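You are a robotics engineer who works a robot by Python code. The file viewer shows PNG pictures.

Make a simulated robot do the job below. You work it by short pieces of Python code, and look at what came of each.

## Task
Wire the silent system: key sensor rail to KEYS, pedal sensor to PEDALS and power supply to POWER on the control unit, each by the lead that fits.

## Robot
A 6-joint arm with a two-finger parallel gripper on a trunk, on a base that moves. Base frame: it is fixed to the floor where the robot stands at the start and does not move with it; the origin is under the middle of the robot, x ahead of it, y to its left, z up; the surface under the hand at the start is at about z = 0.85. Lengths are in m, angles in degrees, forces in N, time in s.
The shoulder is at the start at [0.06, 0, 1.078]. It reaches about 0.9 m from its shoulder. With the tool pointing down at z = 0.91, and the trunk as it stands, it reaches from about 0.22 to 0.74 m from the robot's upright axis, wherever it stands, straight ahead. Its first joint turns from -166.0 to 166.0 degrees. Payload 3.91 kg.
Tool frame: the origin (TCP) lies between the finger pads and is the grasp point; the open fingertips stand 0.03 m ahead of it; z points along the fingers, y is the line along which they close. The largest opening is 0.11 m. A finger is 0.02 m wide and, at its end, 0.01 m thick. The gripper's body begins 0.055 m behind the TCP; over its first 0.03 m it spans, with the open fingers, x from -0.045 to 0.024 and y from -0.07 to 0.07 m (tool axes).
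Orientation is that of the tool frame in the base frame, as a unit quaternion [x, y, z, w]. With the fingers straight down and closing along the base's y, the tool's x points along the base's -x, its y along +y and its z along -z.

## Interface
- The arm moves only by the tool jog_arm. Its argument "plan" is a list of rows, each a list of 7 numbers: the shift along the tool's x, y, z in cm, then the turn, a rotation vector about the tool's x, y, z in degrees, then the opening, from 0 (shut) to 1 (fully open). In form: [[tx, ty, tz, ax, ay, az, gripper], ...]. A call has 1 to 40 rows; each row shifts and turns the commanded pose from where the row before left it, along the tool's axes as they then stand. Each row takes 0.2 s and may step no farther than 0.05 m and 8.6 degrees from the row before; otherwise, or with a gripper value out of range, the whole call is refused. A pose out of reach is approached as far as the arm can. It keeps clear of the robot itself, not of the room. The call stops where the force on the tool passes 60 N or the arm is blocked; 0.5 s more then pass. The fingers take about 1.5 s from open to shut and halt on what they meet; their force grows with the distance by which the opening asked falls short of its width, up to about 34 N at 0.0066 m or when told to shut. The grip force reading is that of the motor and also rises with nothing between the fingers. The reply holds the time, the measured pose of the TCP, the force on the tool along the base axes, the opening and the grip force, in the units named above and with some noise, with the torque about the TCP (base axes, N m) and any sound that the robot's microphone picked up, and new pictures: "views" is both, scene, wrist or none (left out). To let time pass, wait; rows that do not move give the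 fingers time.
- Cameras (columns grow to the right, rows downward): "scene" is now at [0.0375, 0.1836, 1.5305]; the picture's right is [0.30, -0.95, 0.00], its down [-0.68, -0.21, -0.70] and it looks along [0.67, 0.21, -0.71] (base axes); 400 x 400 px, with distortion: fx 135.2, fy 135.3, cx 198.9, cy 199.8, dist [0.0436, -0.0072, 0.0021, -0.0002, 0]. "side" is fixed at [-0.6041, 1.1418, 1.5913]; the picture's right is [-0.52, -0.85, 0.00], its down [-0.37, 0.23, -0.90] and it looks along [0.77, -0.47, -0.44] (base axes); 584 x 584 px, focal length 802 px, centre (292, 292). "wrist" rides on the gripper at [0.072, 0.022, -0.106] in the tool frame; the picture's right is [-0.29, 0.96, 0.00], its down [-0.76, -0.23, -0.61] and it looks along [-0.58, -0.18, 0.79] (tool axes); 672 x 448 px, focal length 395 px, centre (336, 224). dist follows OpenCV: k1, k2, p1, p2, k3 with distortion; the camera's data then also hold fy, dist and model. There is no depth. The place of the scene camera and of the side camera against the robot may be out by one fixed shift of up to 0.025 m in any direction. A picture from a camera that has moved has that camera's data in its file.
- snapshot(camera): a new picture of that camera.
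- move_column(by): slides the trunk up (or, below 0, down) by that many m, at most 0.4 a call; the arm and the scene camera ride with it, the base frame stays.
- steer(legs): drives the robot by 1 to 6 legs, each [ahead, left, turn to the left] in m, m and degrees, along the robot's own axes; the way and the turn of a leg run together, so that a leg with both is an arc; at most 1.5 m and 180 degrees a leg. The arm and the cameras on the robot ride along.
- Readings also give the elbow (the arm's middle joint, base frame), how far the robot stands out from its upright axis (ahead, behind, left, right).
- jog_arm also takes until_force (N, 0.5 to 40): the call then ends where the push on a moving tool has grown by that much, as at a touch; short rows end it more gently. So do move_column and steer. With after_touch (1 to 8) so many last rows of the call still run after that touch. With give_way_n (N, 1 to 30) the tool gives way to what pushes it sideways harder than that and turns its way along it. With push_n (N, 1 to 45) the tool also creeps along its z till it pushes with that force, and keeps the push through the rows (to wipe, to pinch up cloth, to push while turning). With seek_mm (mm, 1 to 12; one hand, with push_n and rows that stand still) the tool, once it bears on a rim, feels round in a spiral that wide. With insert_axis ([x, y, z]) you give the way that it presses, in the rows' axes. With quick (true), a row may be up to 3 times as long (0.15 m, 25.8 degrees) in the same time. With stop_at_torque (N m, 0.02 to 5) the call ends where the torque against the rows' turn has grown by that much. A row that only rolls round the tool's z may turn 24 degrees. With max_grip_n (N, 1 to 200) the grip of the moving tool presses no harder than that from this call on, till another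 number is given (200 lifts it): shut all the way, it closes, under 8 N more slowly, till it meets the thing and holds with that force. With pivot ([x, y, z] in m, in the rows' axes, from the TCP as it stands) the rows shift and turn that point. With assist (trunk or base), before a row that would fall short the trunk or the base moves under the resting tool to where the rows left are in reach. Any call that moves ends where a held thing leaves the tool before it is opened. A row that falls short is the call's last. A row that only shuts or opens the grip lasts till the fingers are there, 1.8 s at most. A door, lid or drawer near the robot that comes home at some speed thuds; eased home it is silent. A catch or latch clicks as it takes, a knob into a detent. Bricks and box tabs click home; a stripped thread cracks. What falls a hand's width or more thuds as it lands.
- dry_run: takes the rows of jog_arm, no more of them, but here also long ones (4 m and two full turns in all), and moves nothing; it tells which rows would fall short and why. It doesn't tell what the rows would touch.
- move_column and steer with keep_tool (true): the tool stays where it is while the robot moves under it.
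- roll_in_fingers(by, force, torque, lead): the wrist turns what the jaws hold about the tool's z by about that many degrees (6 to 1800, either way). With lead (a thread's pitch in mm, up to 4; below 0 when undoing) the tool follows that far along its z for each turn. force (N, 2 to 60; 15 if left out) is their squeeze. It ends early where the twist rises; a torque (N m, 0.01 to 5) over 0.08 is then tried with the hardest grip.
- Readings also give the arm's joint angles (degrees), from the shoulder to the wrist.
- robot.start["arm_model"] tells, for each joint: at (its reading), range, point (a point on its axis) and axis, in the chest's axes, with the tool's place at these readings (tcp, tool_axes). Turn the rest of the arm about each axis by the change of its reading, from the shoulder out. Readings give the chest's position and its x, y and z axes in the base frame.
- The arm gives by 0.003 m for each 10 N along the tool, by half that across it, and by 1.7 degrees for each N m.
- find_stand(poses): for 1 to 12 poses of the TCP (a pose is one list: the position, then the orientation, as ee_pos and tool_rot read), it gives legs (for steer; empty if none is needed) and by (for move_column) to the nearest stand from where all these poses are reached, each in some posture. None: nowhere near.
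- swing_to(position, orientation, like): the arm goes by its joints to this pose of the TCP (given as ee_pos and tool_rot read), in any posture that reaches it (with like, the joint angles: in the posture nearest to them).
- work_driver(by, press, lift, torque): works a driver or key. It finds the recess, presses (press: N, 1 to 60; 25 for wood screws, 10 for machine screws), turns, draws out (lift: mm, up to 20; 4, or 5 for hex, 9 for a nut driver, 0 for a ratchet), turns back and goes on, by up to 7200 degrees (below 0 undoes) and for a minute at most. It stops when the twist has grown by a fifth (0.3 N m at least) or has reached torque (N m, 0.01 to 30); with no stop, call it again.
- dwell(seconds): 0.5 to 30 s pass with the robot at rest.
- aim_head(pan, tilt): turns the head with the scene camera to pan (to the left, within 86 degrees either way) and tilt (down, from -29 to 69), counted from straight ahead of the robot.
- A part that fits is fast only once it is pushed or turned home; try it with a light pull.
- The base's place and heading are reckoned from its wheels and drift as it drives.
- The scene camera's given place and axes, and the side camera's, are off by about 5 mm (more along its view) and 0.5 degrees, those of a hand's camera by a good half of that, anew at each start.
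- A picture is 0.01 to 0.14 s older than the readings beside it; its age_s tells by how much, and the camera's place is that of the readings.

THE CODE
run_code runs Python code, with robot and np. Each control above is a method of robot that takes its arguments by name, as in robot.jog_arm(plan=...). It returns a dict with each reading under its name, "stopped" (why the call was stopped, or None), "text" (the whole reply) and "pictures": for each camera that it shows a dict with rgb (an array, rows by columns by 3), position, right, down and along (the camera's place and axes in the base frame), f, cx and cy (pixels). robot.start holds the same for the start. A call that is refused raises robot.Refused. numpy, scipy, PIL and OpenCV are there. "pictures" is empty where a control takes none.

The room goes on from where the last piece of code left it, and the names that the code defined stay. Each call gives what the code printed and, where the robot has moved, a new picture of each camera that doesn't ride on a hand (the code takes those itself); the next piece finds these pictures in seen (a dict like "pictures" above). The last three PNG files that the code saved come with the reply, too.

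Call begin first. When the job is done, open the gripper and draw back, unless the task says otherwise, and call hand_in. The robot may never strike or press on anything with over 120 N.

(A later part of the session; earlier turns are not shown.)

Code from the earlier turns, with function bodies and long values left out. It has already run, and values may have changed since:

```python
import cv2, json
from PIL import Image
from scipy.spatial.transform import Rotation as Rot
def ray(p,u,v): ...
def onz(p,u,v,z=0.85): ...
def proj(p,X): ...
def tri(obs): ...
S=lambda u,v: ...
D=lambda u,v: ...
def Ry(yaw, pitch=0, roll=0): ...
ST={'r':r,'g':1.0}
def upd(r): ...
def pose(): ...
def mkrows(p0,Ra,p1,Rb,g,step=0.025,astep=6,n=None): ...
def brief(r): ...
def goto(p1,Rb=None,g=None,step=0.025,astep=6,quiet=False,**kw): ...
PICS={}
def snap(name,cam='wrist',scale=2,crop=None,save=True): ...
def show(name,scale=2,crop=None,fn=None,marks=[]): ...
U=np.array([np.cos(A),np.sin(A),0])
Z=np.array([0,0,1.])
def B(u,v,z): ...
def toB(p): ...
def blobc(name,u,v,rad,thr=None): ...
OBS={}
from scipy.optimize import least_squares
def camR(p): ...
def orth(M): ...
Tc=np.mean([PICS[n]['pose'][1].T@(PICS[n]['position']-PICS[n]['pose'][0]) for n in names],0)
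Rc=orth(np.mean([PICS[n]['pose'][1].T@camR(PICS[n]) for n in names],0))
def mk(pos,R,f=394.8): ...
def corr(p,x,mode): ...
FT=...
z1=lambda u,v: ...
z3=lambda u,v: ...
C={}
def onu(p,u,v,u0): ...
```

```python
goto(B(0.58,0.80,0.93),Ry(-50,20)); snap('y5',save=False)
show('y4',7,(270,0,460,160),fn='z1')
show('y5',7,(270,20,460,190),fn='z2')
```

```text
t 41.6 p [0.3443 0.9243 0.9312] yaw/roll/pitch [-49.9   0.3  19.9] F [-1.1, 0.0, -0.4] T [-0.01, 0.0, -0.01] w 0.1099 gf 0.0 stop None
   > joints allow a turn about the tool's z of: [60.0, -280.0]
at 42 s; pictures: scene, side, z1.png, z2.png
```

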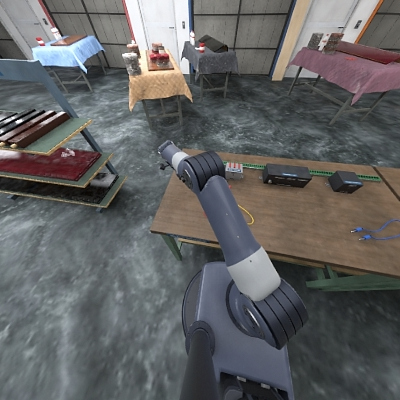

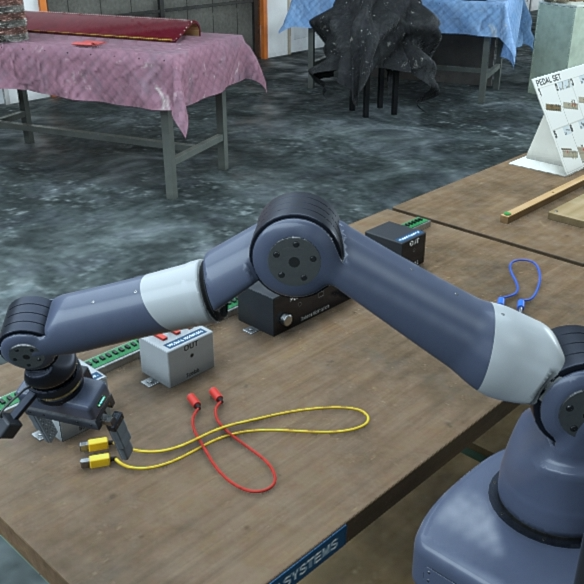

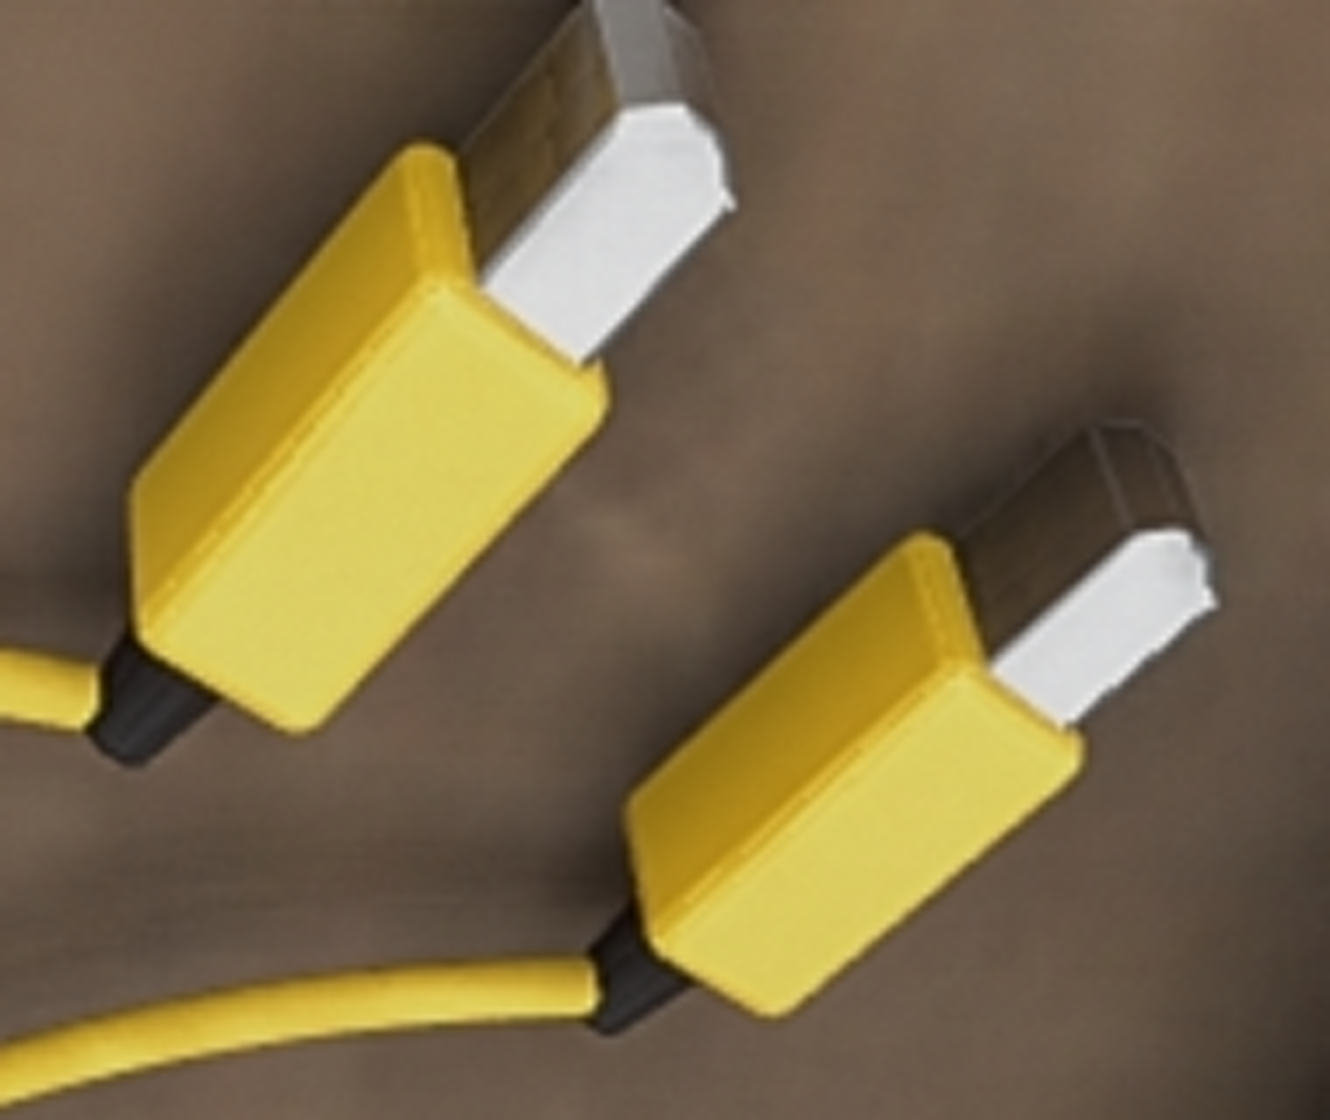

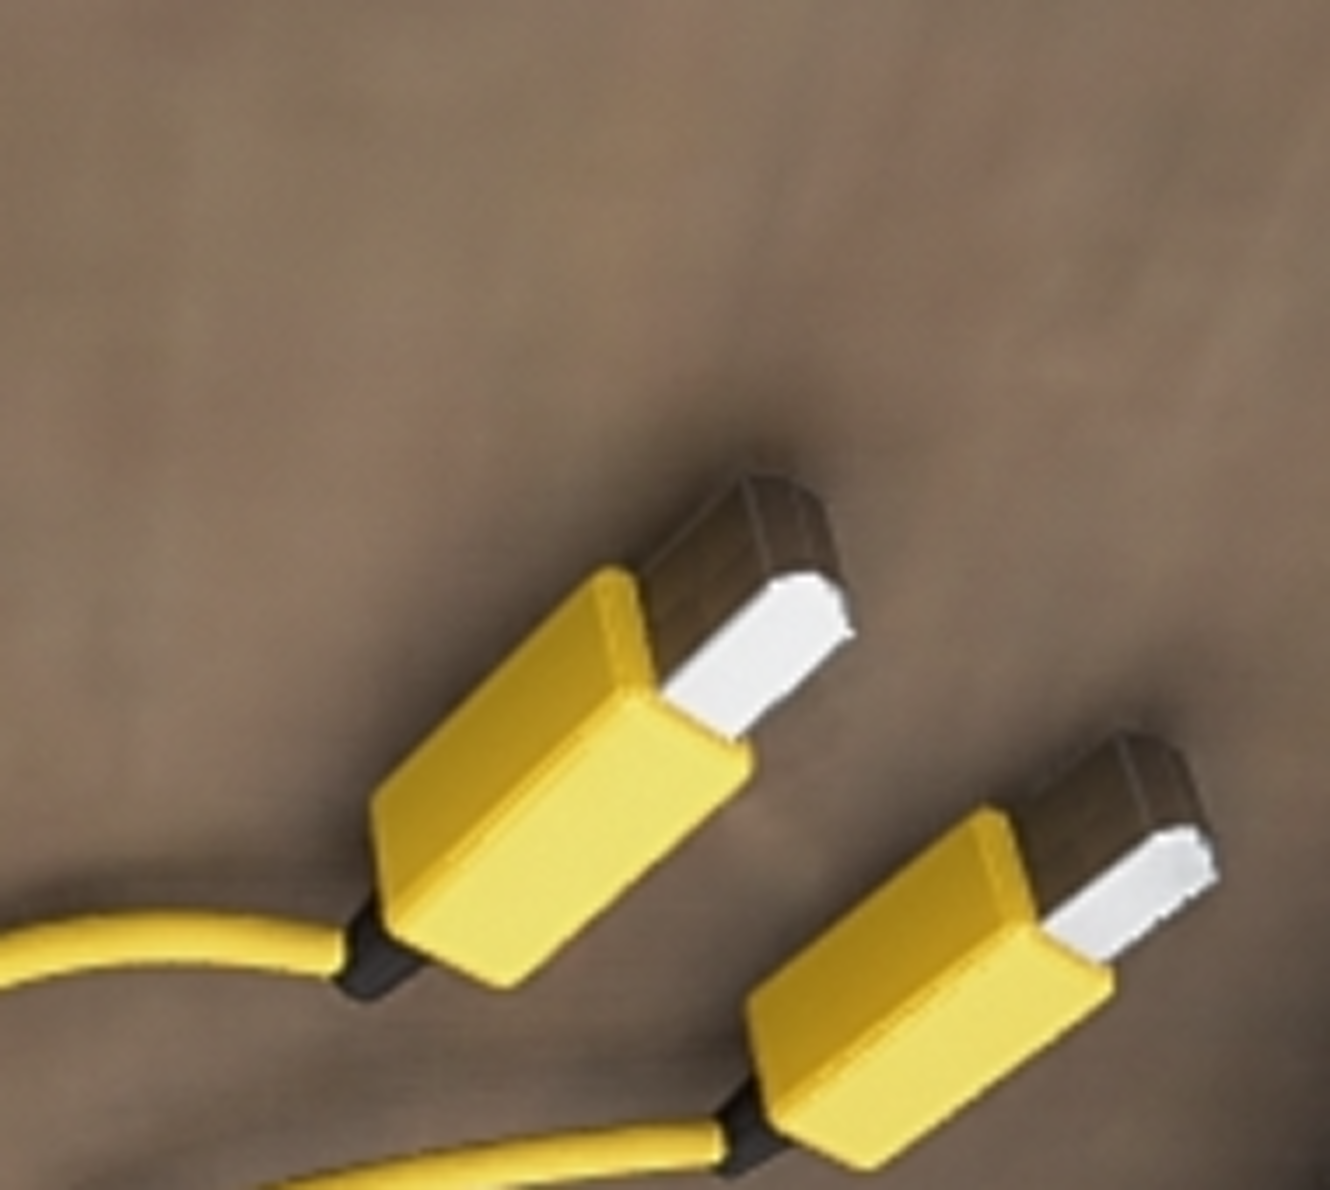

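```python
z1=lambda u,v:(270+u/7,v/7); z2=lambda u,v:(270+u/7,20+v/7)
C={}
for k,(a,b) in {'tn':((622,108),(772,580)),'bn':((483,288),(663,697)),'bf':((580,365),(735,740)),'tf':((735,205),(853,633)),'bbn':((460,150),(637,583)),
 'F_nb':((418,140),(610,565)),'F_nt':((440,285),(630,690)),'F_ft':((610,400),(755,765)),'R_nb':((130,490),(370,800)),'R_nt':((140,645),(385,930)),'R_ft':((300,738),(508,992)),
 'Y1tn':((1138,535),(1160,832)),'Y1bn':((993,670),(1043,925)),'Y1bf':((1065,727),(1103,963)),'Y1tf':((1216,603),(1217,877)),'Y1tbn':((1092,430),(1122,735))}.items():
    X,e=tri([(PICS['y4'],*z1(*a)),(PICS['y5'],*z2(*b))]);C[k]=toB(X);print(k,toB(X),e)
d=lambda a,b:round(1000*np.linalg.norm(C[a]-C[b]),1)
print('tip w',d('tn','tf'),d('bn','bf'),d('Y1tn','Y1tf'),d('Y1bn','Y1bf'),'tip h',d('bn','bbn'),d('Y1tn','Y1tbn'),'body h',d('F_nb','F_nt'),d('R_nb','R_nt'),'body w',d('F_nt','F_ft'),d('R_nt','R_ft'),'len',d('F_nt','R_nt'))
goto(B(0.55,0.76,1.0),Ry(-30,10))
goto(B(0.52,0.28,1.0),Ry(15.5),g=0.0)
goto(B(0.52,0.28,0.90),Ry(15.5))
snap('closed')
r=goto(B(0.52,0.28,0.87),Ry(15.5),step=0.002,until_force=3)
r=upd(robot.dwell(seconds=0.6));brief(r)
snap('touch',save=False)
goto(B(0.52,0.28,0.92),Ry(15.5))
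```

```text
tn [0.6097 0.7896 0.8627] [0.0009, 0.0009]
bn [0.6042 0.7805 0.864 ] [0.0009, 0.0009]
bf [0.6103 0.7763 0.8632] [0.001, 0.001]
tf [0.6169 0.7846 0.8614] [0.0009, 0.0009]
bbn [0.6035 0.7823 0.8545] [0.0007, 0.0007]
F_nb [0.6019 0.7811 0.8516] [0.001, 0.001]
F_nt [0.6023 0.7795 0.8624] [0.0009, 0.0009]
F_ft [0.612  0.7749 0.864 ] [0.0009, 0.0009]
R_nb [0.5877 0.7597 0.853 ] [0.0009, 0.0009]
R_nt [0.5881 0.7577 0.8645] [0.0009, 0.0009]
R_ft [0.5976 0.7535 0.8664] [0.001, 0.001]
Y1tn [0.6462 0.7665 0.86  ] [0.0009, 0.0009]
Y1bn [0.6402 0.7567 0.8605] [0.0008, 0.0008]
Y1bf [0.6461 0.7534 0.8611] [0.001, 0.001]
Y1tf [0.6526 0.7624 0.8603] [0.0008, 0.0008]
Y1tbn [0.6462 0.7659 0.8489] [0.0009, 0.0009]
tip w 8.8 7.5 7.6 6.7 tip h 9.7 11.2 body h 10.9 11.6 body w 10.9 10.6 len 26.1
t 43.0 p [0.3278 0.8796 0.9995] yaw/roll/pitch [-30.1  -0.   10. ] F [-0.2, 0.3, 0.0] T [0.05, -0.02, -0.02] w 0.1099 gf 0.1 stop None
   > joints allow a turn about the tool's z of: [80.0, -250.0]
t 48.2 p [0.4264 0.4109 1.0011] yaw/roll/pitch [15.6 -0.   0.2] F [-0.8, 0.5, -0.6] T [0.01, 0.01, -0.03] w 0.0 gf 23.2 stop None
   > joints allow a turn about the tool's z of: [190.0, -150.0]
t 49.8 p [0.4263 0.4092 0.8992] yaw/roll/pitch [15.6  0.1 -0.5] F [-0.2, -0.2, -0.4] T [0.03, 0.0, 0.01] w 0.0 gf 23.1 stop None
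   > joints allow a turn about the tool's z of: [190.0, -150.0]
t 52.7 p [0.4267 0.4075 0.8791] yaw/roll/pitch [15.4  0.1  0. ] F [-0.7, 0.3, 0.3] T [-0.02, 0.01, 0.0] w 0.0 gf 23.4 stop stopped in row 12: the force on the tool changed by as much as was asked; the commanded pose now lies on the row's line, as far along as the tool got
   > joints allow a turn about the tool's z of: [190.0, -150.0]
   > stopped in row 12: the force on the tool changed by as much as was asked; the commanded pose now lies on the row's line, as far along as the tool got
t 53.3 p [0.4262 0.408  0.8788] yaw/roll/pitch [15.5  0.  -0. ] F [0.1, -0.1, 1.1] T [-0.02, -0.02, 0.03] w 0.0 gf 23.6 stop None
   > mean force: [0.03, 0.14, 0.46]
t 54.2 p [0.4265 0.4087 0.9211] yaw/roll/pitch [15.2  0.1 -0.1] F [-0.2, 0.0, -0.6] T [0.0, -0.01, 0.01] w 0.0 gf 23.9 stop None
   > joints allow a turn about the tool's z of: [190.0, -150.0]
at 54 s; pictures: scene, side, closed.png
```

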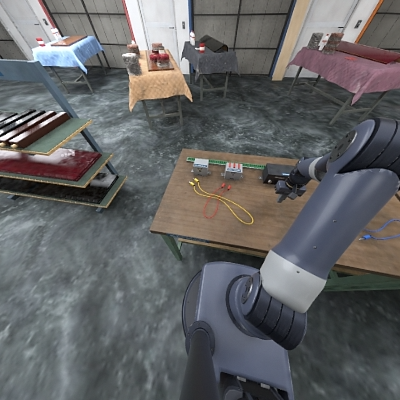

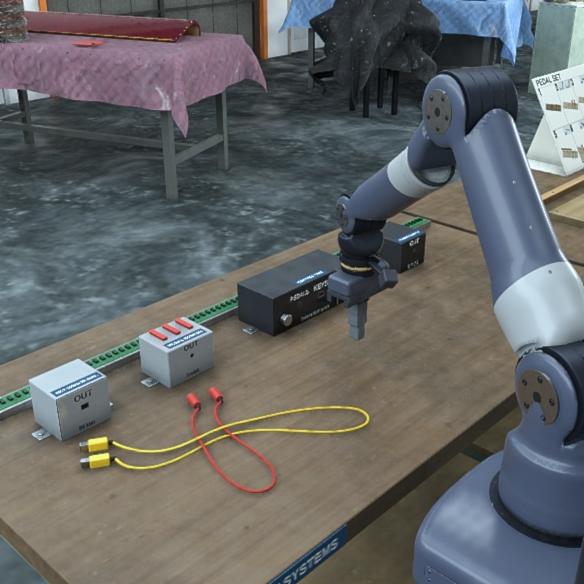

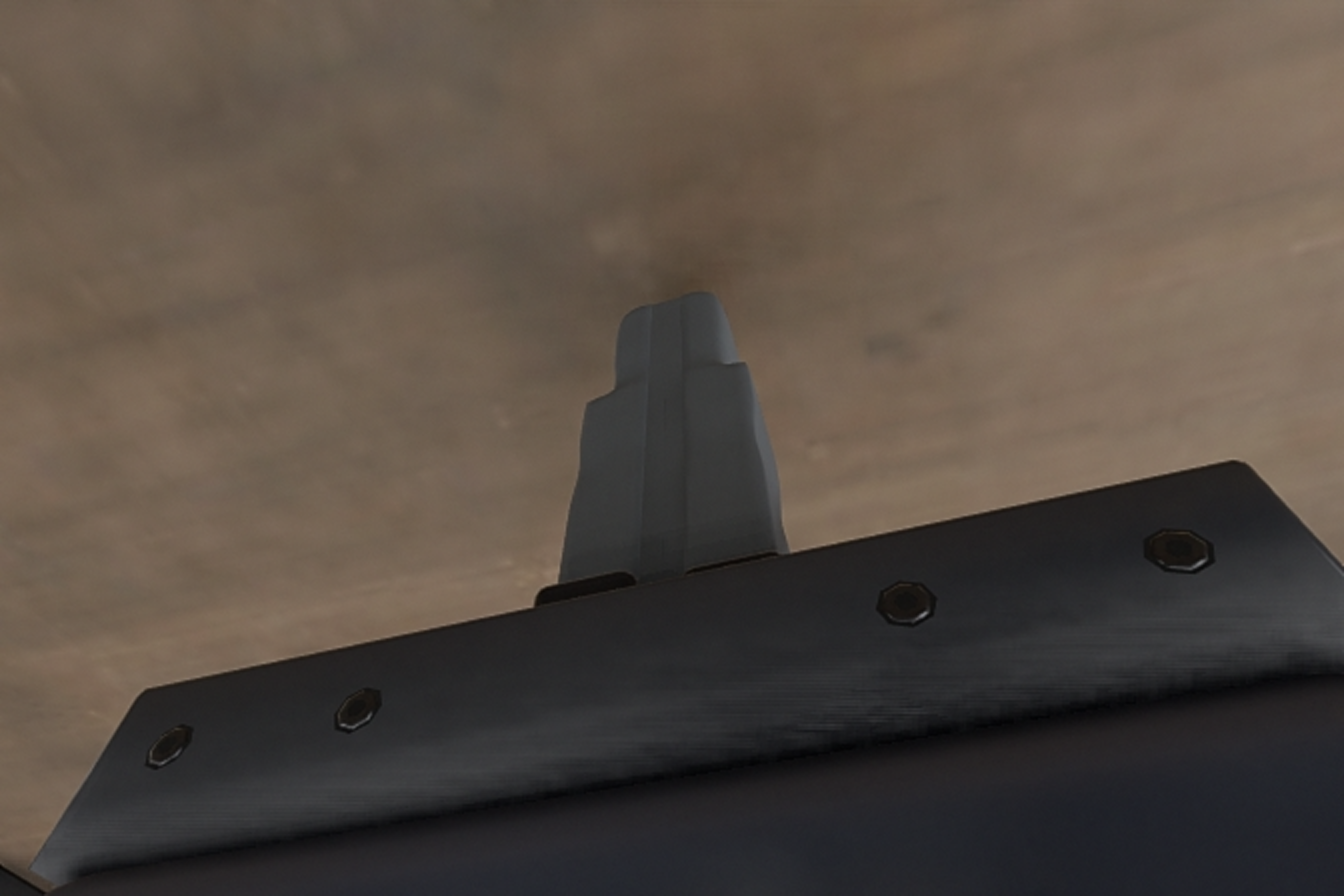

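```python
mask=np.full((448,672),255,np.uint8)
cv2.fillPoly(mask,[np.array([(0,448),(0,420),(60,335),(85,320),(135,235),(180,178),(208,178),(232,220),(200,308),(530,240),(478,162),(474,100),(515,95),(570,125),(640,205),(672,208),(672,448)])],0)
sift=cv2.SIFT_create(contrastThreshold=0.012)
FE={}
def feats(n):
    if n not in FE:
        g=cv2.cvtColor(PICS[n]['rgb'],cv2.COLOR_RGB2GRAY); g=cv2.GaussianBlur(g,(0,0),0.7)
        k,d=sift.detectAndCompute(g,mask); FE[n]=(np.array([q.pt for q in k])+0.25,d)
    return FE[n]
nm=['c1','c2','c3','c4','c5','c6','c7','c8','p1','p2','k0','k1','k2','y3','y4','y5']
M=[]
bf=cv2.BFMatcher()
for i,a in enumerate(nm):
    for j,b in enumerate(nm):
        if j<=i: continue
        if np.linalg.norm(PICS[a]['pose'][0]-PICS[b]['pose'][0])>0.25: continue
        (ka,da),(kb,db)=feats(a),feats(b)
        cnt=0
        for m,n2 in bf.knnMatch(da,db,k=2):
            if m.distance<0.72*n2.distance:
                X,e=tri([(PICS[a],*ka[m.queryIdx]),(PICS[b],*kb[m.trainIdx])])
                if e[0]<0.003 and 0.83<X[2]<0.95: M.append((i,j,ka[m.queryIdx],kb[m.trainIdx],X));cnt+=1
        if cnt>3: print(a,b,cnt,end='; ')
for k in OBS:
    ks=list(OBS[k])
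    for a in ks:
        for b in ks:
            if a<b: M.append((nm.index(a),nm.index(b),np.array(OBS[k][a]),np.array(OBS[k][b]),np.array([0,0,0.9])))
print(len(M))
I=np.array([m[0] for m in M]);J=np.array([m[1] for m in M]);UA=np.array([m[2] for m in M]);UB=np.array([m[3] for m in M]);XX=np.array([m[4] for m in M])
FT2=FT+[((0.01,0,0.03),(667/2,300/2))]
def solve(mode,sp=0.0007,sr=0.002,wf=0.5):
    base=[corr(PICS[n],np.zeros(6),mode) for n in nm]
    P0=np.array([b['position'] for b in base]);Q0=np.array([camR(b) for b in base])
    def geo(x):
        d=x[6:].reshape(-1,6)
        P=P0+Q0@x[:3]+d[:,:3]; Q=Rot.from_rotvec(d[:,3:]).as_matrix()@Q0@Rot.from_rotvec(x[3:6]).as_matrix()
        da=np.einsum('nij,nj->ni',Q[I],np.c_[(UA-[336,224])/394.8,np.ones(len(I))]);da/=np.linalg.norm(da,axis=1)[:,None]
        db=np.einsum('nij,nj->ni',Q[J],np.c_[(UB-[336,224])/394.8,np.ones(len(I))]);db/=np.linalg.norm(db,axis=1)[:,None]
        n=np.cross(da,db);nn=np.linalg.norm(n,axis=1);t=P[J]-P[I]
        e=(t*n).sum(1)/nn; s=(np.cross(t,db)*n).sum(1)/nn**2
        X=P[I]+da*s[:,None]
        return e,X,nn,d
    def res(x):
        e,X,nn,d=geo(x)
        c=mk(Tc+Rc@x[:3],Rc@Rot.from_rotvec(x[3:6]).as_matrix())
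        f=np.concatenate([wf*(proj(c,Xf)-uv) for Xf,uv in FT2])
        r1=e/0.0004; r1=np.sign(r1)*np.sqrt(2*np.log1p(r1**2/2))
        return np.r_[r1,f,x[:3]/0.003,x[3:6]/0.005,(d[:,:3]/sp).ravel(),(d[:,3:]/sr).ravel()]
    s=least_squares(res,np.zeros(6+6*len(nm)),x_scale=0.001)
    e,X,nn,d=geo(s.x)
    tb=(np.abs(X[:,2]-0.85)<0.005)&(nn>0.2)
    print(mode,wf,'cost',round(s.cost,1),'t',s.x[:3]*1000,'r',np.degrees(s.x[3:6]),'med e',np.median(abs(e))*1000,'pose rms',d[:,:3].std()*1000,np.degrees(d[:,3:].std()),'table z',np.median(X[tb,2]),tb.sum())
    return s.x
for mode in (0,1):
    for wf in (0,0.5): solve(mode,wf=wf)
```

```text
c1 c2 50; c1 c3 17; c1 c4 34; c1 c5 24; c1 c6 18; c1 c7 23; c1 c8 31; c2 c3 11; c2 c4 38; c2 c5 24; c2 c6 26; c2 c7 26; c2 c8 18; c3 c4 58; c3 c5 55; c3 c6 24; c3 c7 34; c3 c8 11; c4 c5 29; c4 c6 25; c4 c7 29; c4 c8 16; c5 c6 24; c5 c7 23; c5 c8 13; c6 c7 18; c6 c8 16; c7 c8 22; p1 p2 46; p1 k0 6; p1 k1 6; p2 k0 30; p2 k1 8; p2 k2 9; k0 k1 82; k0 k2 14; k0 y3 7; k1 k2 16; k1 y3 25; k1 y4 14; k1 y5 10; k2 y3 7; k2 y4 6; k2 y5 4; y3 y4 66; y3 y5 29; y4 y5 32; 1190
0 0 cost 558.6 t [-2.5513 -0.8506 -0.0646] r [ 0.0725  0.0242 -0.203 ] med e 0.17798788052525605 pose rms 0.46737362659899506 0.06363866597869157 table z 0.8520799573170531 288
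0 0.5 cost 563.5 t [-1.9657 -2.267  -0.6494] r [ 0.0276 -0.0202 -0.1229] med e 0.17571435424167461 pose rms 0.47122317977283074 0.061506965573998984 table z 0.8507406058519407 306
1 0 cost 564.0 t [-1.1668 -0.0738 -1.4045] r [ 0.1603  0.0721 -0.268 ] med e 0.17986378179480733 pose rms 0.5452110817496056 0.06125029840558916 table z 0.8531866608184154 267
1 0.5 cost 568.2 t [-1.7141 -1.84   -1.4104] r [ 0.1366  0.0516 -0.238 ] med e 0.17773154179359973 pose rms 0.5528930557046594 0.06092435112575687 table z 0.8512912181266521 292
at 54 s; pictures: none, as the robot has not moved
```

```python
HE=solve(0,wf=0.5)[:6]
def cam(n): return corr(PICS[n],HE,0)
CT=mk(Tc+Rc@HE[:3],Rc@Rot.from_rotvec(HE[3:6]).as_matrix())   # camera in tool frame
def T(o):
    X,e=tri([(cam(n),u,v) for n,u,v in o]); return toB(X),e
SOCK={}
for k in OBS:
    SOCK[k],e=T([(n,*c) for n,c in OBS[k].items()]);print(k,SOCK[k],e)
SOCK['keybox'],e=T([('k1',749/2,479/2),('k2',697/2,360/2)]);print(SOCK['keybox'],e)
SOCK['pedbox'],e=T([('p1',743/2,479/2),('k2',107/2,512/2)]);print(SOCK['pedbox'],e)
def top(n,u,v,z): return toB(onz(cam(n),u,v,z))
for n,f,cs in [('k1',z3,[(245,645),(528,712),(488,833),(190,770)]),('y4',z1,[(650,948),(965,660),(1085,760),(772,1020)]),('k1',z3,[(380,178),(700,255),(648,403),(322,322)]),('y4',z1,[(140,645),(440,275),(612,400),(300,738)])]:
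    P=np.array([top(n,*f(*c),0.8635) for c in cs]); dd=(P[1]+P[2]-P[0]-P[3])/2
    print(n,P.mean(0),np.degrees(np.arctan2(dd[1],dd[0])),np.linalg.norm(dd),np.linalg.norm(P[1]-P[2]))
```

```text
0 0.5 cost 563.5 t [-1.9657 -2.267  -0.6494] r [ 0.0276 -0.0202 -0.1229] med e 0.17571435424167461 pose rms 0.47122317977283074 0.061506965573998984 table z 0.8507406058519407 306
pow [0.6751 0.1392 0.895 ] [0.0006, 0.001, 0.0011, 0.0008, 0.0005]
key [0.6756 0.1984 0.8949] [0.0004, 0.0012, 0.001, 0.0008, 0.0005]
ped [0.676  0.2574 0.8948] [0.0003, 0.0014, 0.001, 0.0007, 0.0004]
[0.6801 0.7335 0.8948] [0.0, 0.0]
[0.6804 0.5237 0.8945] [0.0004, 0.0004]
k1 [0.6312 0.7486 0.8635] 59.1794105172255 0.025942118692960977 0.011857089715618805
y4 [0.631  0.7472 0.8635] 59.21227659424002 0.027225718664731877 0.011852427503010765
k1 [0.5968 0.7689 0.8635] 59.29193649525915 0.026475659150090515 0.012125818128421001
y4 [0.5968 0.768  0.8635] 59.515670064315145 0.027236324303735855 0.011779521270537972
at 54 s; pictures: none, as the robot has not moved
```

```python
print('keybox top',T([('k1',630/2,573/2),('k2',577/2,493/2)]),T([('k1',893/2,518/2),('k2',867/2,430/2)]))
def settle(p1,Rb,tol=0.0005,n=3,g=None):
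    # close the remaining error with small corrections
    for i in range(n):
        r=upd(robot.dwell(seconds=0.5)); P,R=pose()
        ea=np.linalg.norm(Rot.from_matrix(R.T@Rb).as_rotvec(degrees=True))
        if np.linalg.norm(P-p1)<tol and ea<0.4: break
        goto(p1,Rb,quiet=True)
    r=upd(robot.dwell(seconds=0.5)); P,R=pose()
    print('at',toB(P),'err mm',np.round(1000*toB(P-p1),1),'ang',np.round(Rot.from_matrix(R@Rb.T).as_rotvec(degrees=True),2),'F',r['wrist_force'],'w',r['grip_width'])
def toolmarks(n,pts):
    return [proj(CT,p)-0.5 for p in pts]
goto(B(0.54,0.45,1.0),Ry(40),g=0.27)
goto(B(0.629,0.745,0.98),Ry(74.7))
goto(B(0.629,0.745,0.93),Ry(74.7))
settle(B(0.629,0.745,0.93),Ry(74.7))
snap('h1')
```

```text
keybox top (array([0.6819, 0.6905, 0.9259]), [0.0002, 0.0002]) (array([0.6811, 0.7761, 0.9275]), [0.0002, 0.0002])
t 56.8 p [0.399  0.578  0.9981] yaw/roll/pitch [39.5 -0.3  0.1] F [0.2, -0.4, 0.6] T [-0.02, 0.0, -0.04] w 0.0298 gf 0.0 stop None
   > joints allow a turn about the tool's z of: [190.0, -140.0]
t 60.5 p [0.4039 0.887  0.9821] yaw/roll/pitch [75.1 -0.  -0.2] F [-0.9, 0.2, -0.3] T [0.01, 0.05, 0.02] w 0.0298 gf 0.1 stop None
   > joints allow a turn about the tool's z of: [200.0, -140.0]
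t 61.6 p [0.4075 0.885  0.9305] yaw/roll/pitch [75.1  0.1 -0.1] F [0.3, 0.1, 0.1] T [0.0, 0.0, 0.01] w 0.0298 gf 0.0 stop None
   > joints allow a turn about the tool's z of: [200.0, -140.0]
at [0.6287 0.7447 0.9304] err mm [-0.3 -0.3  0.4] ang [ 0.03 -0.41 -0.07] F [0.3, 0.2, 0.0] w 0.0298
at 65 s; pictures: scene, side, h1.png
```

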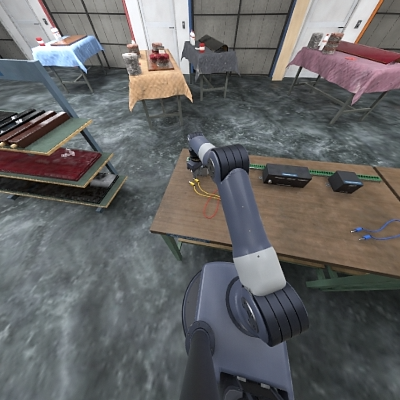

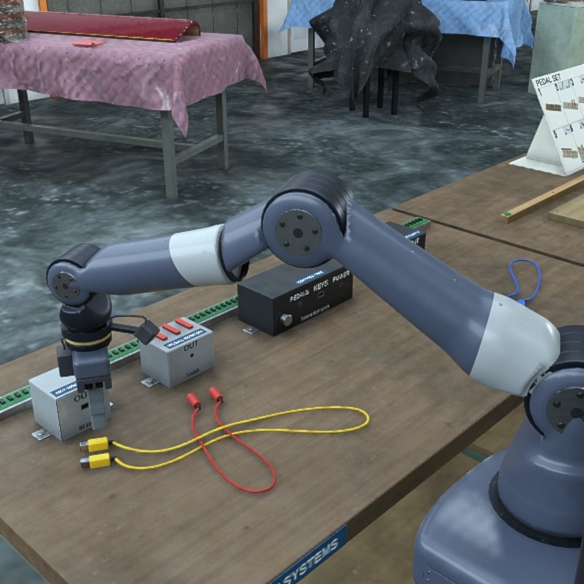

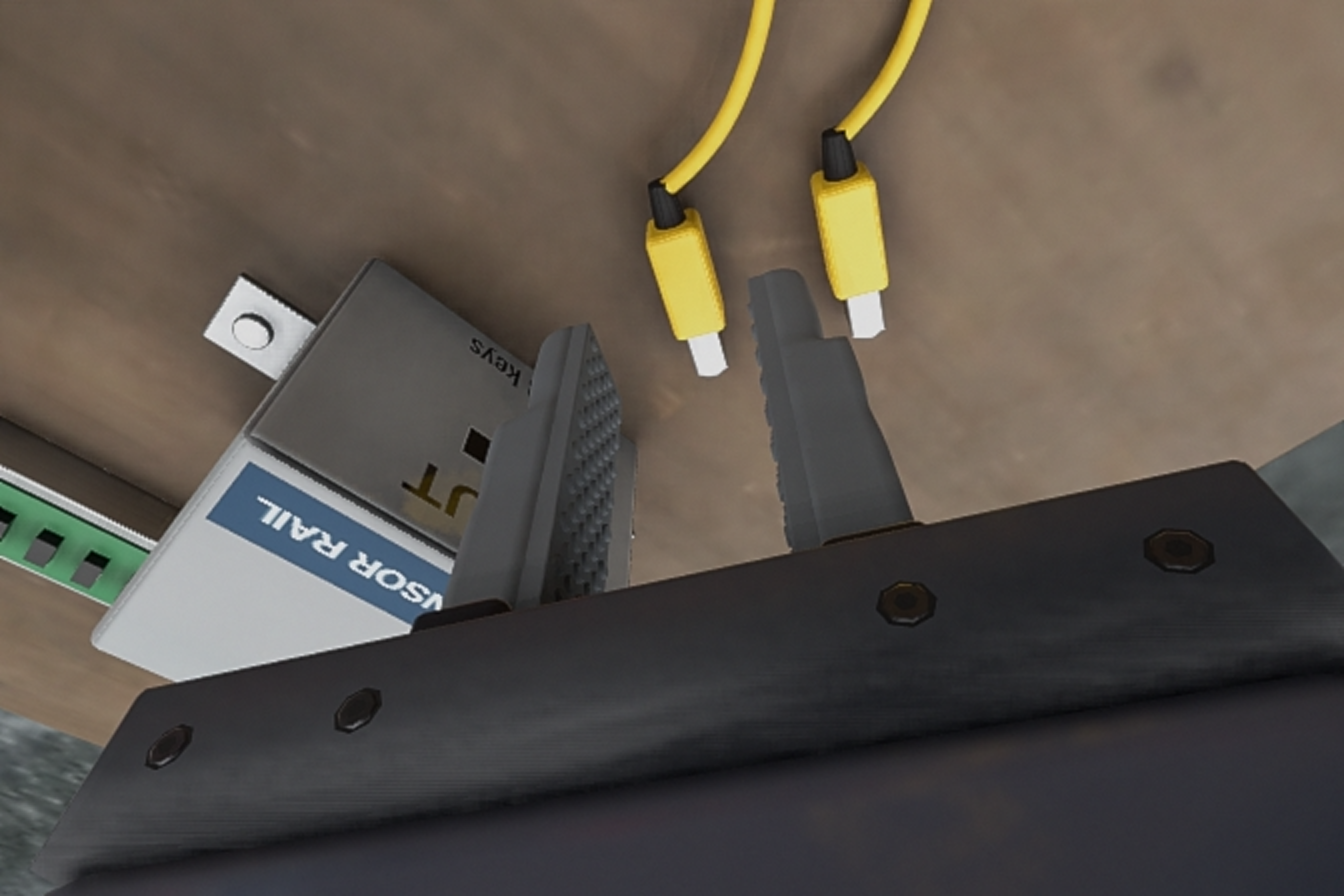

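```python
def boxpts(c,hd,L,W,H,x0=0):
    a=np.radians(hd+15.5); e=np.array([np.cos(a),np.sin(a),0]); f=np.array([-np.sin(a),np.cos(a),0])
    return [B(*c)+e*(x0+i*L/2)+f*j*W/2+Z*k*H/2 for i in(-1,1) for j in(-1,1) for k in(-1,1)]
def overlay(n,boxes,crop,scale=5,fn='ov',pts=[]):
    x0,y0,x1,y1=crop
    im=cv2.resize(np.ascontiguousarray(PICS[n]['rgb'][y0:y1,x0:x1]),None,fx=scale,fy=scale,interpolation=cv2.INTER_CUBIC)
    f=lambda X:tuple(int(round(t)) for t in (proj(cam(n),X)-[x0,y0])*scale)
    for P in boxes:
        for i in range(8):
            for b in (1,2,4):
                if not i&b: cv2.line(im,f(P[i]),f(P[i|b]),(0,255,255),1,cv2.LINE_AA)
    for X in pts: cv2.drawMarker(im,f(X),(0,255,0),cv2.MARKER_CROSS,15,1)
    Image.fromarray(im).save(fn+'.png')
Y1=(0.631,0.748,0.857);Y2=(0.5968,0.7685,0.857)
overlay('h1',[boxpts(Y1,59.2,.028,.012,.014),boxpts(Y2,59.3,.028,.012,.014)],(280,50,470,210),6,'ov')
goto(B(0.631,0.748,0.902),Ry(74.7),step=0.01)
goto(B(0.631,0.748,0.8885),Ry(74.7),step=0.005,until_force=5)
settle(B(0.631,0.748,0.8885),Ry(74.7))
snap('h2',save=False)
overlay('h2',[boxpts(Y1,59.2,.028,.012,.014),boxpts(Y2,59.3,.028,.012,.014)],(260,70,480,270),5,'ov2')
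```

```text
t 65.9 p [0.4076 0.8889 0.9018] yaw/roll/pitch [74.6  0.1 -0.5] F [0.6, -0.8, 0.8] T [0.01, -0.01, 0.0] w 0.0298 gf 0.1 stop None
   > joints allow a turn about the tool's z of: [200.0, -140.0]
t 67.0 p [0.4083 0.8891 0.8882] yaw/roll/pitch [75.3  0.2  0.1] F [0.1, 0.0, 0.5] T [0.01, 0.02, 0.04] w 0.0298 gf 0.1 stop None
   > joints allow a turn about the tool's z of: [200.0, -140.0]
at [0.6323 0.748  0.8877] err mm [ 1.3  0.  -0.8] ang [-0.48  0.06  0.19] F [0.0, 0.1, 0.6] w 0.0298
at 71 s; pictures: scene, side, ov.png, ov2.png
```

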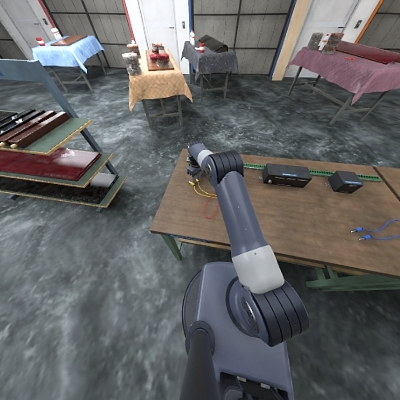

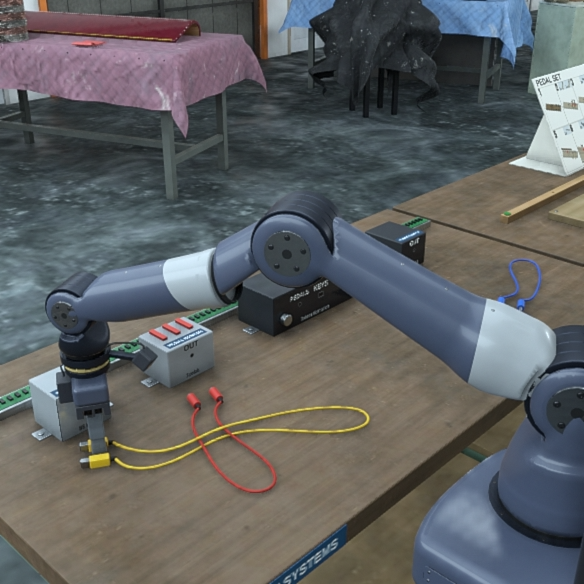

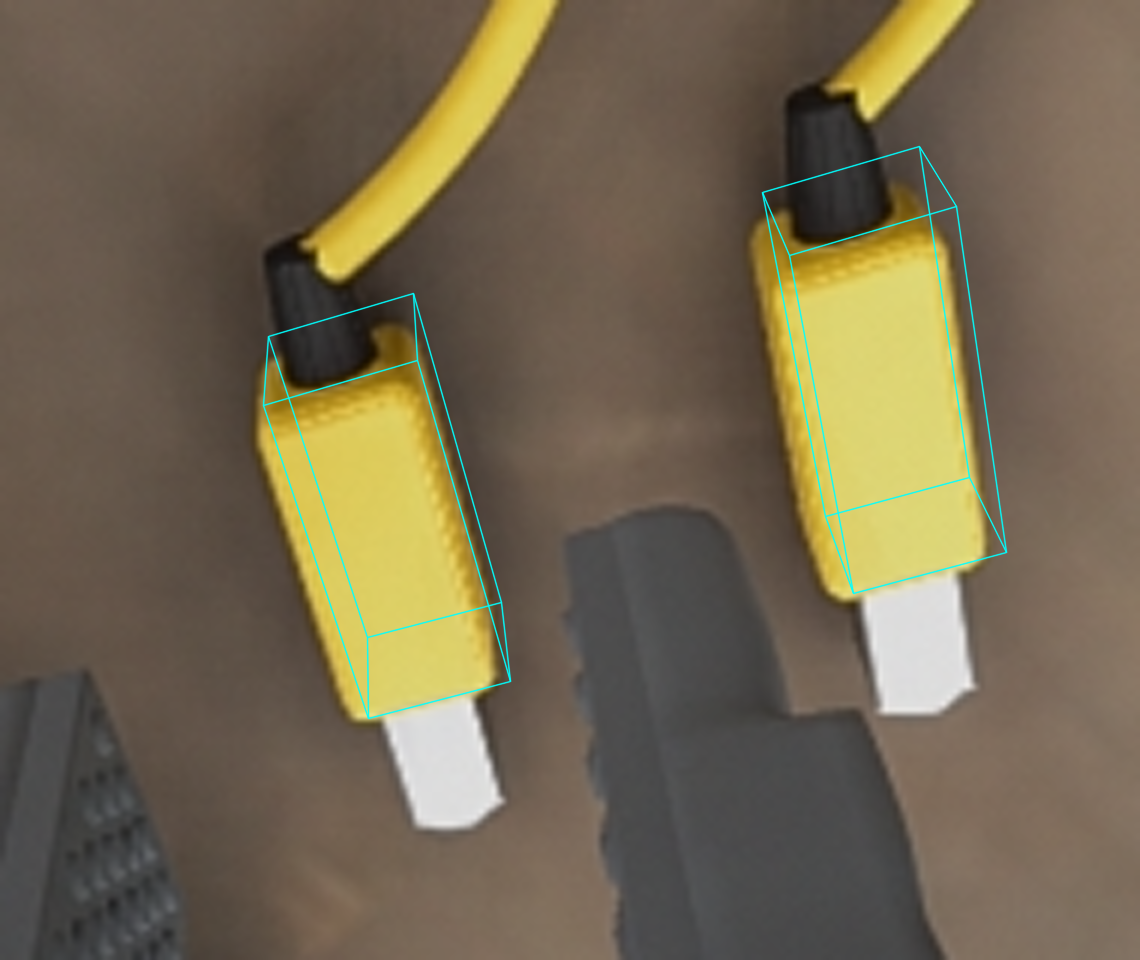

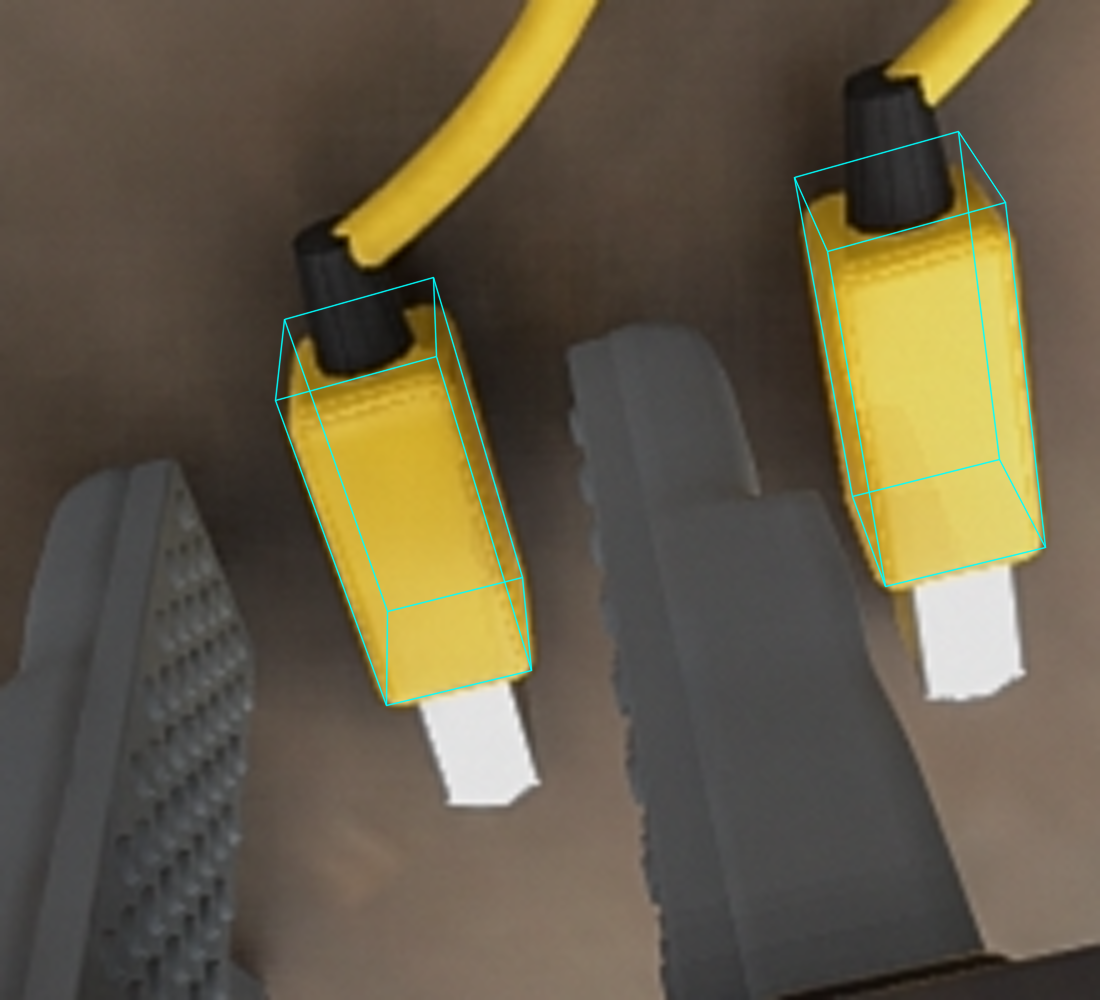

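```python
def grip(g,**kw):
    ST['g']=g
    r=upd(robot.jog_arm(plan=[[0,0,0,0,0,0,g]]+[[0,0,0,0,0,0,g]]*2,**kw)); brief(r); return r
grip(0.0,max_grip_n=15)
Pg=pose()[0]; print(toB(Pg))
snap('g1',save=False)
goto(B(0.625,0.74,0.93),Ry(74.7),step=0.01)
snap('g2')
```

```text
t 72.9 p [0.409  0.89   0.8869] yaw/roll/pitch [74.8 -0.2 -0.1] F [0.2, -0.2, 0.6] T [-0.02, -0.01, 0.02] w 0.0125 gf 12.6 stop None
   > mean force: [0.16, 0.1, -0.08]
   > joints allow a turn about the tool's z of: [200.0, -140.0]
[0.632  0.7483 0.8869]
t 74.4 p [0.4037 0.8797 0.9309] yaw/roll/pitch [74.9  0.1  0.1] F [-0.4, -0.4, -0.6] T [-0.02, -0.02, -0.01] w 0.0125 gf 12.4 stop None
   > joints allow a turn about the tool's z of: [200.0, -140.0]
at 74 s; pictures: scene, side, g2.png
```

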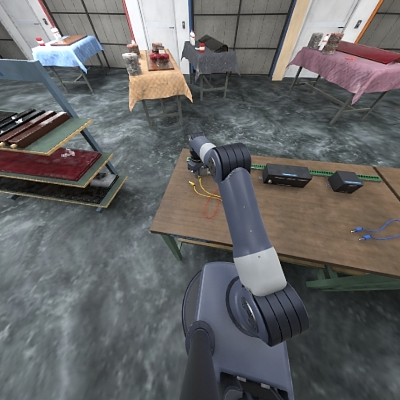

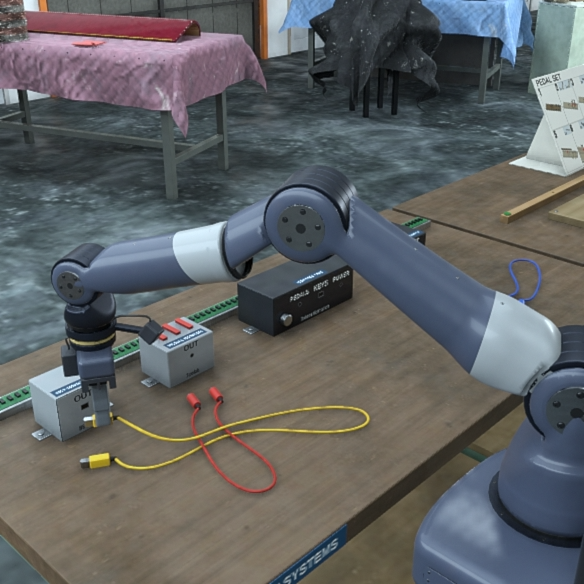

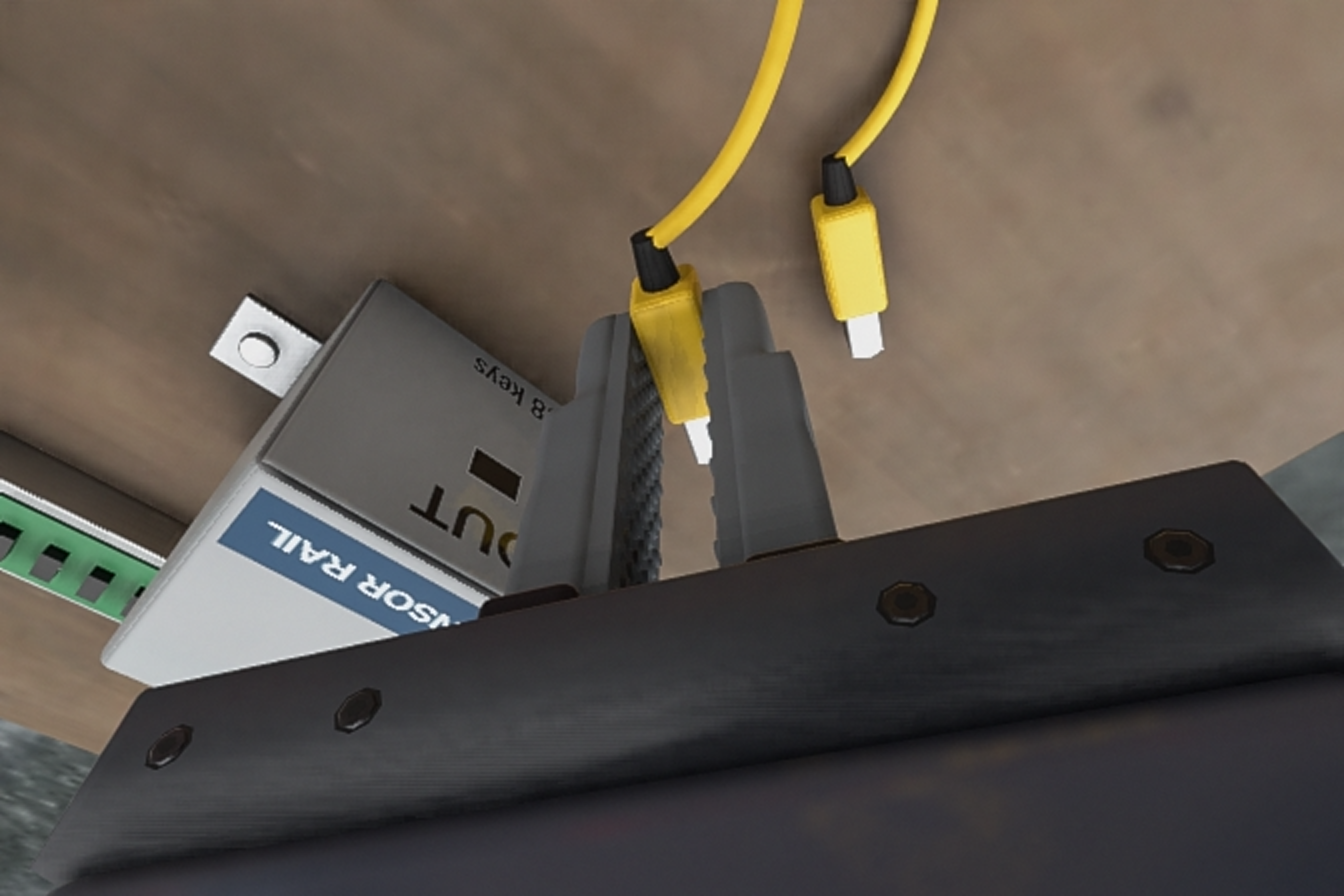

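```python
goto(B(0.59,0.68,0.99),Ry(60),step=0.015)
goto(B(0.56,0.50,1.02),Ry(35),step=0.015)
snap('s1','side',save=False)
goto(B(0.56,0.28,0.97),Ry(15.5),step=0.015)
snap('g3')
show('s1',2)
```

```text
t 76.4 p [0.3879 0.8143 0.9892] yaw/roll/pitch [59.8 -0.1  0.1] F [-0.2, 0.0, -0.1] T [-0.01, 0.03, 0.0] w 0.0125 gf 12.4 stop None
   > joints allow a turn about the tool's z of: [190.0, -150.0]
t 79.5 p [0.4048 0.6294 1.0219] yaw/roll/pitch [35.  -0.1 -0.1] F [-0.7, 0.1, -1.2] T [0.0, 0.02, 0.02] w 0.0125 gf 13.1 stop None
   > joints allow a turn about the tool's z of: [180.0, -150.0]
t 83.5 p [0.4655 0.4211 0.9691] yaw/roll/pitch [15.4 -0.   0.1] F [-0.7, 0.4, -0.3] T [-0.01, 0.01, -0.01] w 0.0125 gf 12.4 stop None
   > joints allow a turn about the tool's z of: [190.0, -150.0]
at 84 s; pictures: scene, side, g3.png, s1.png
```

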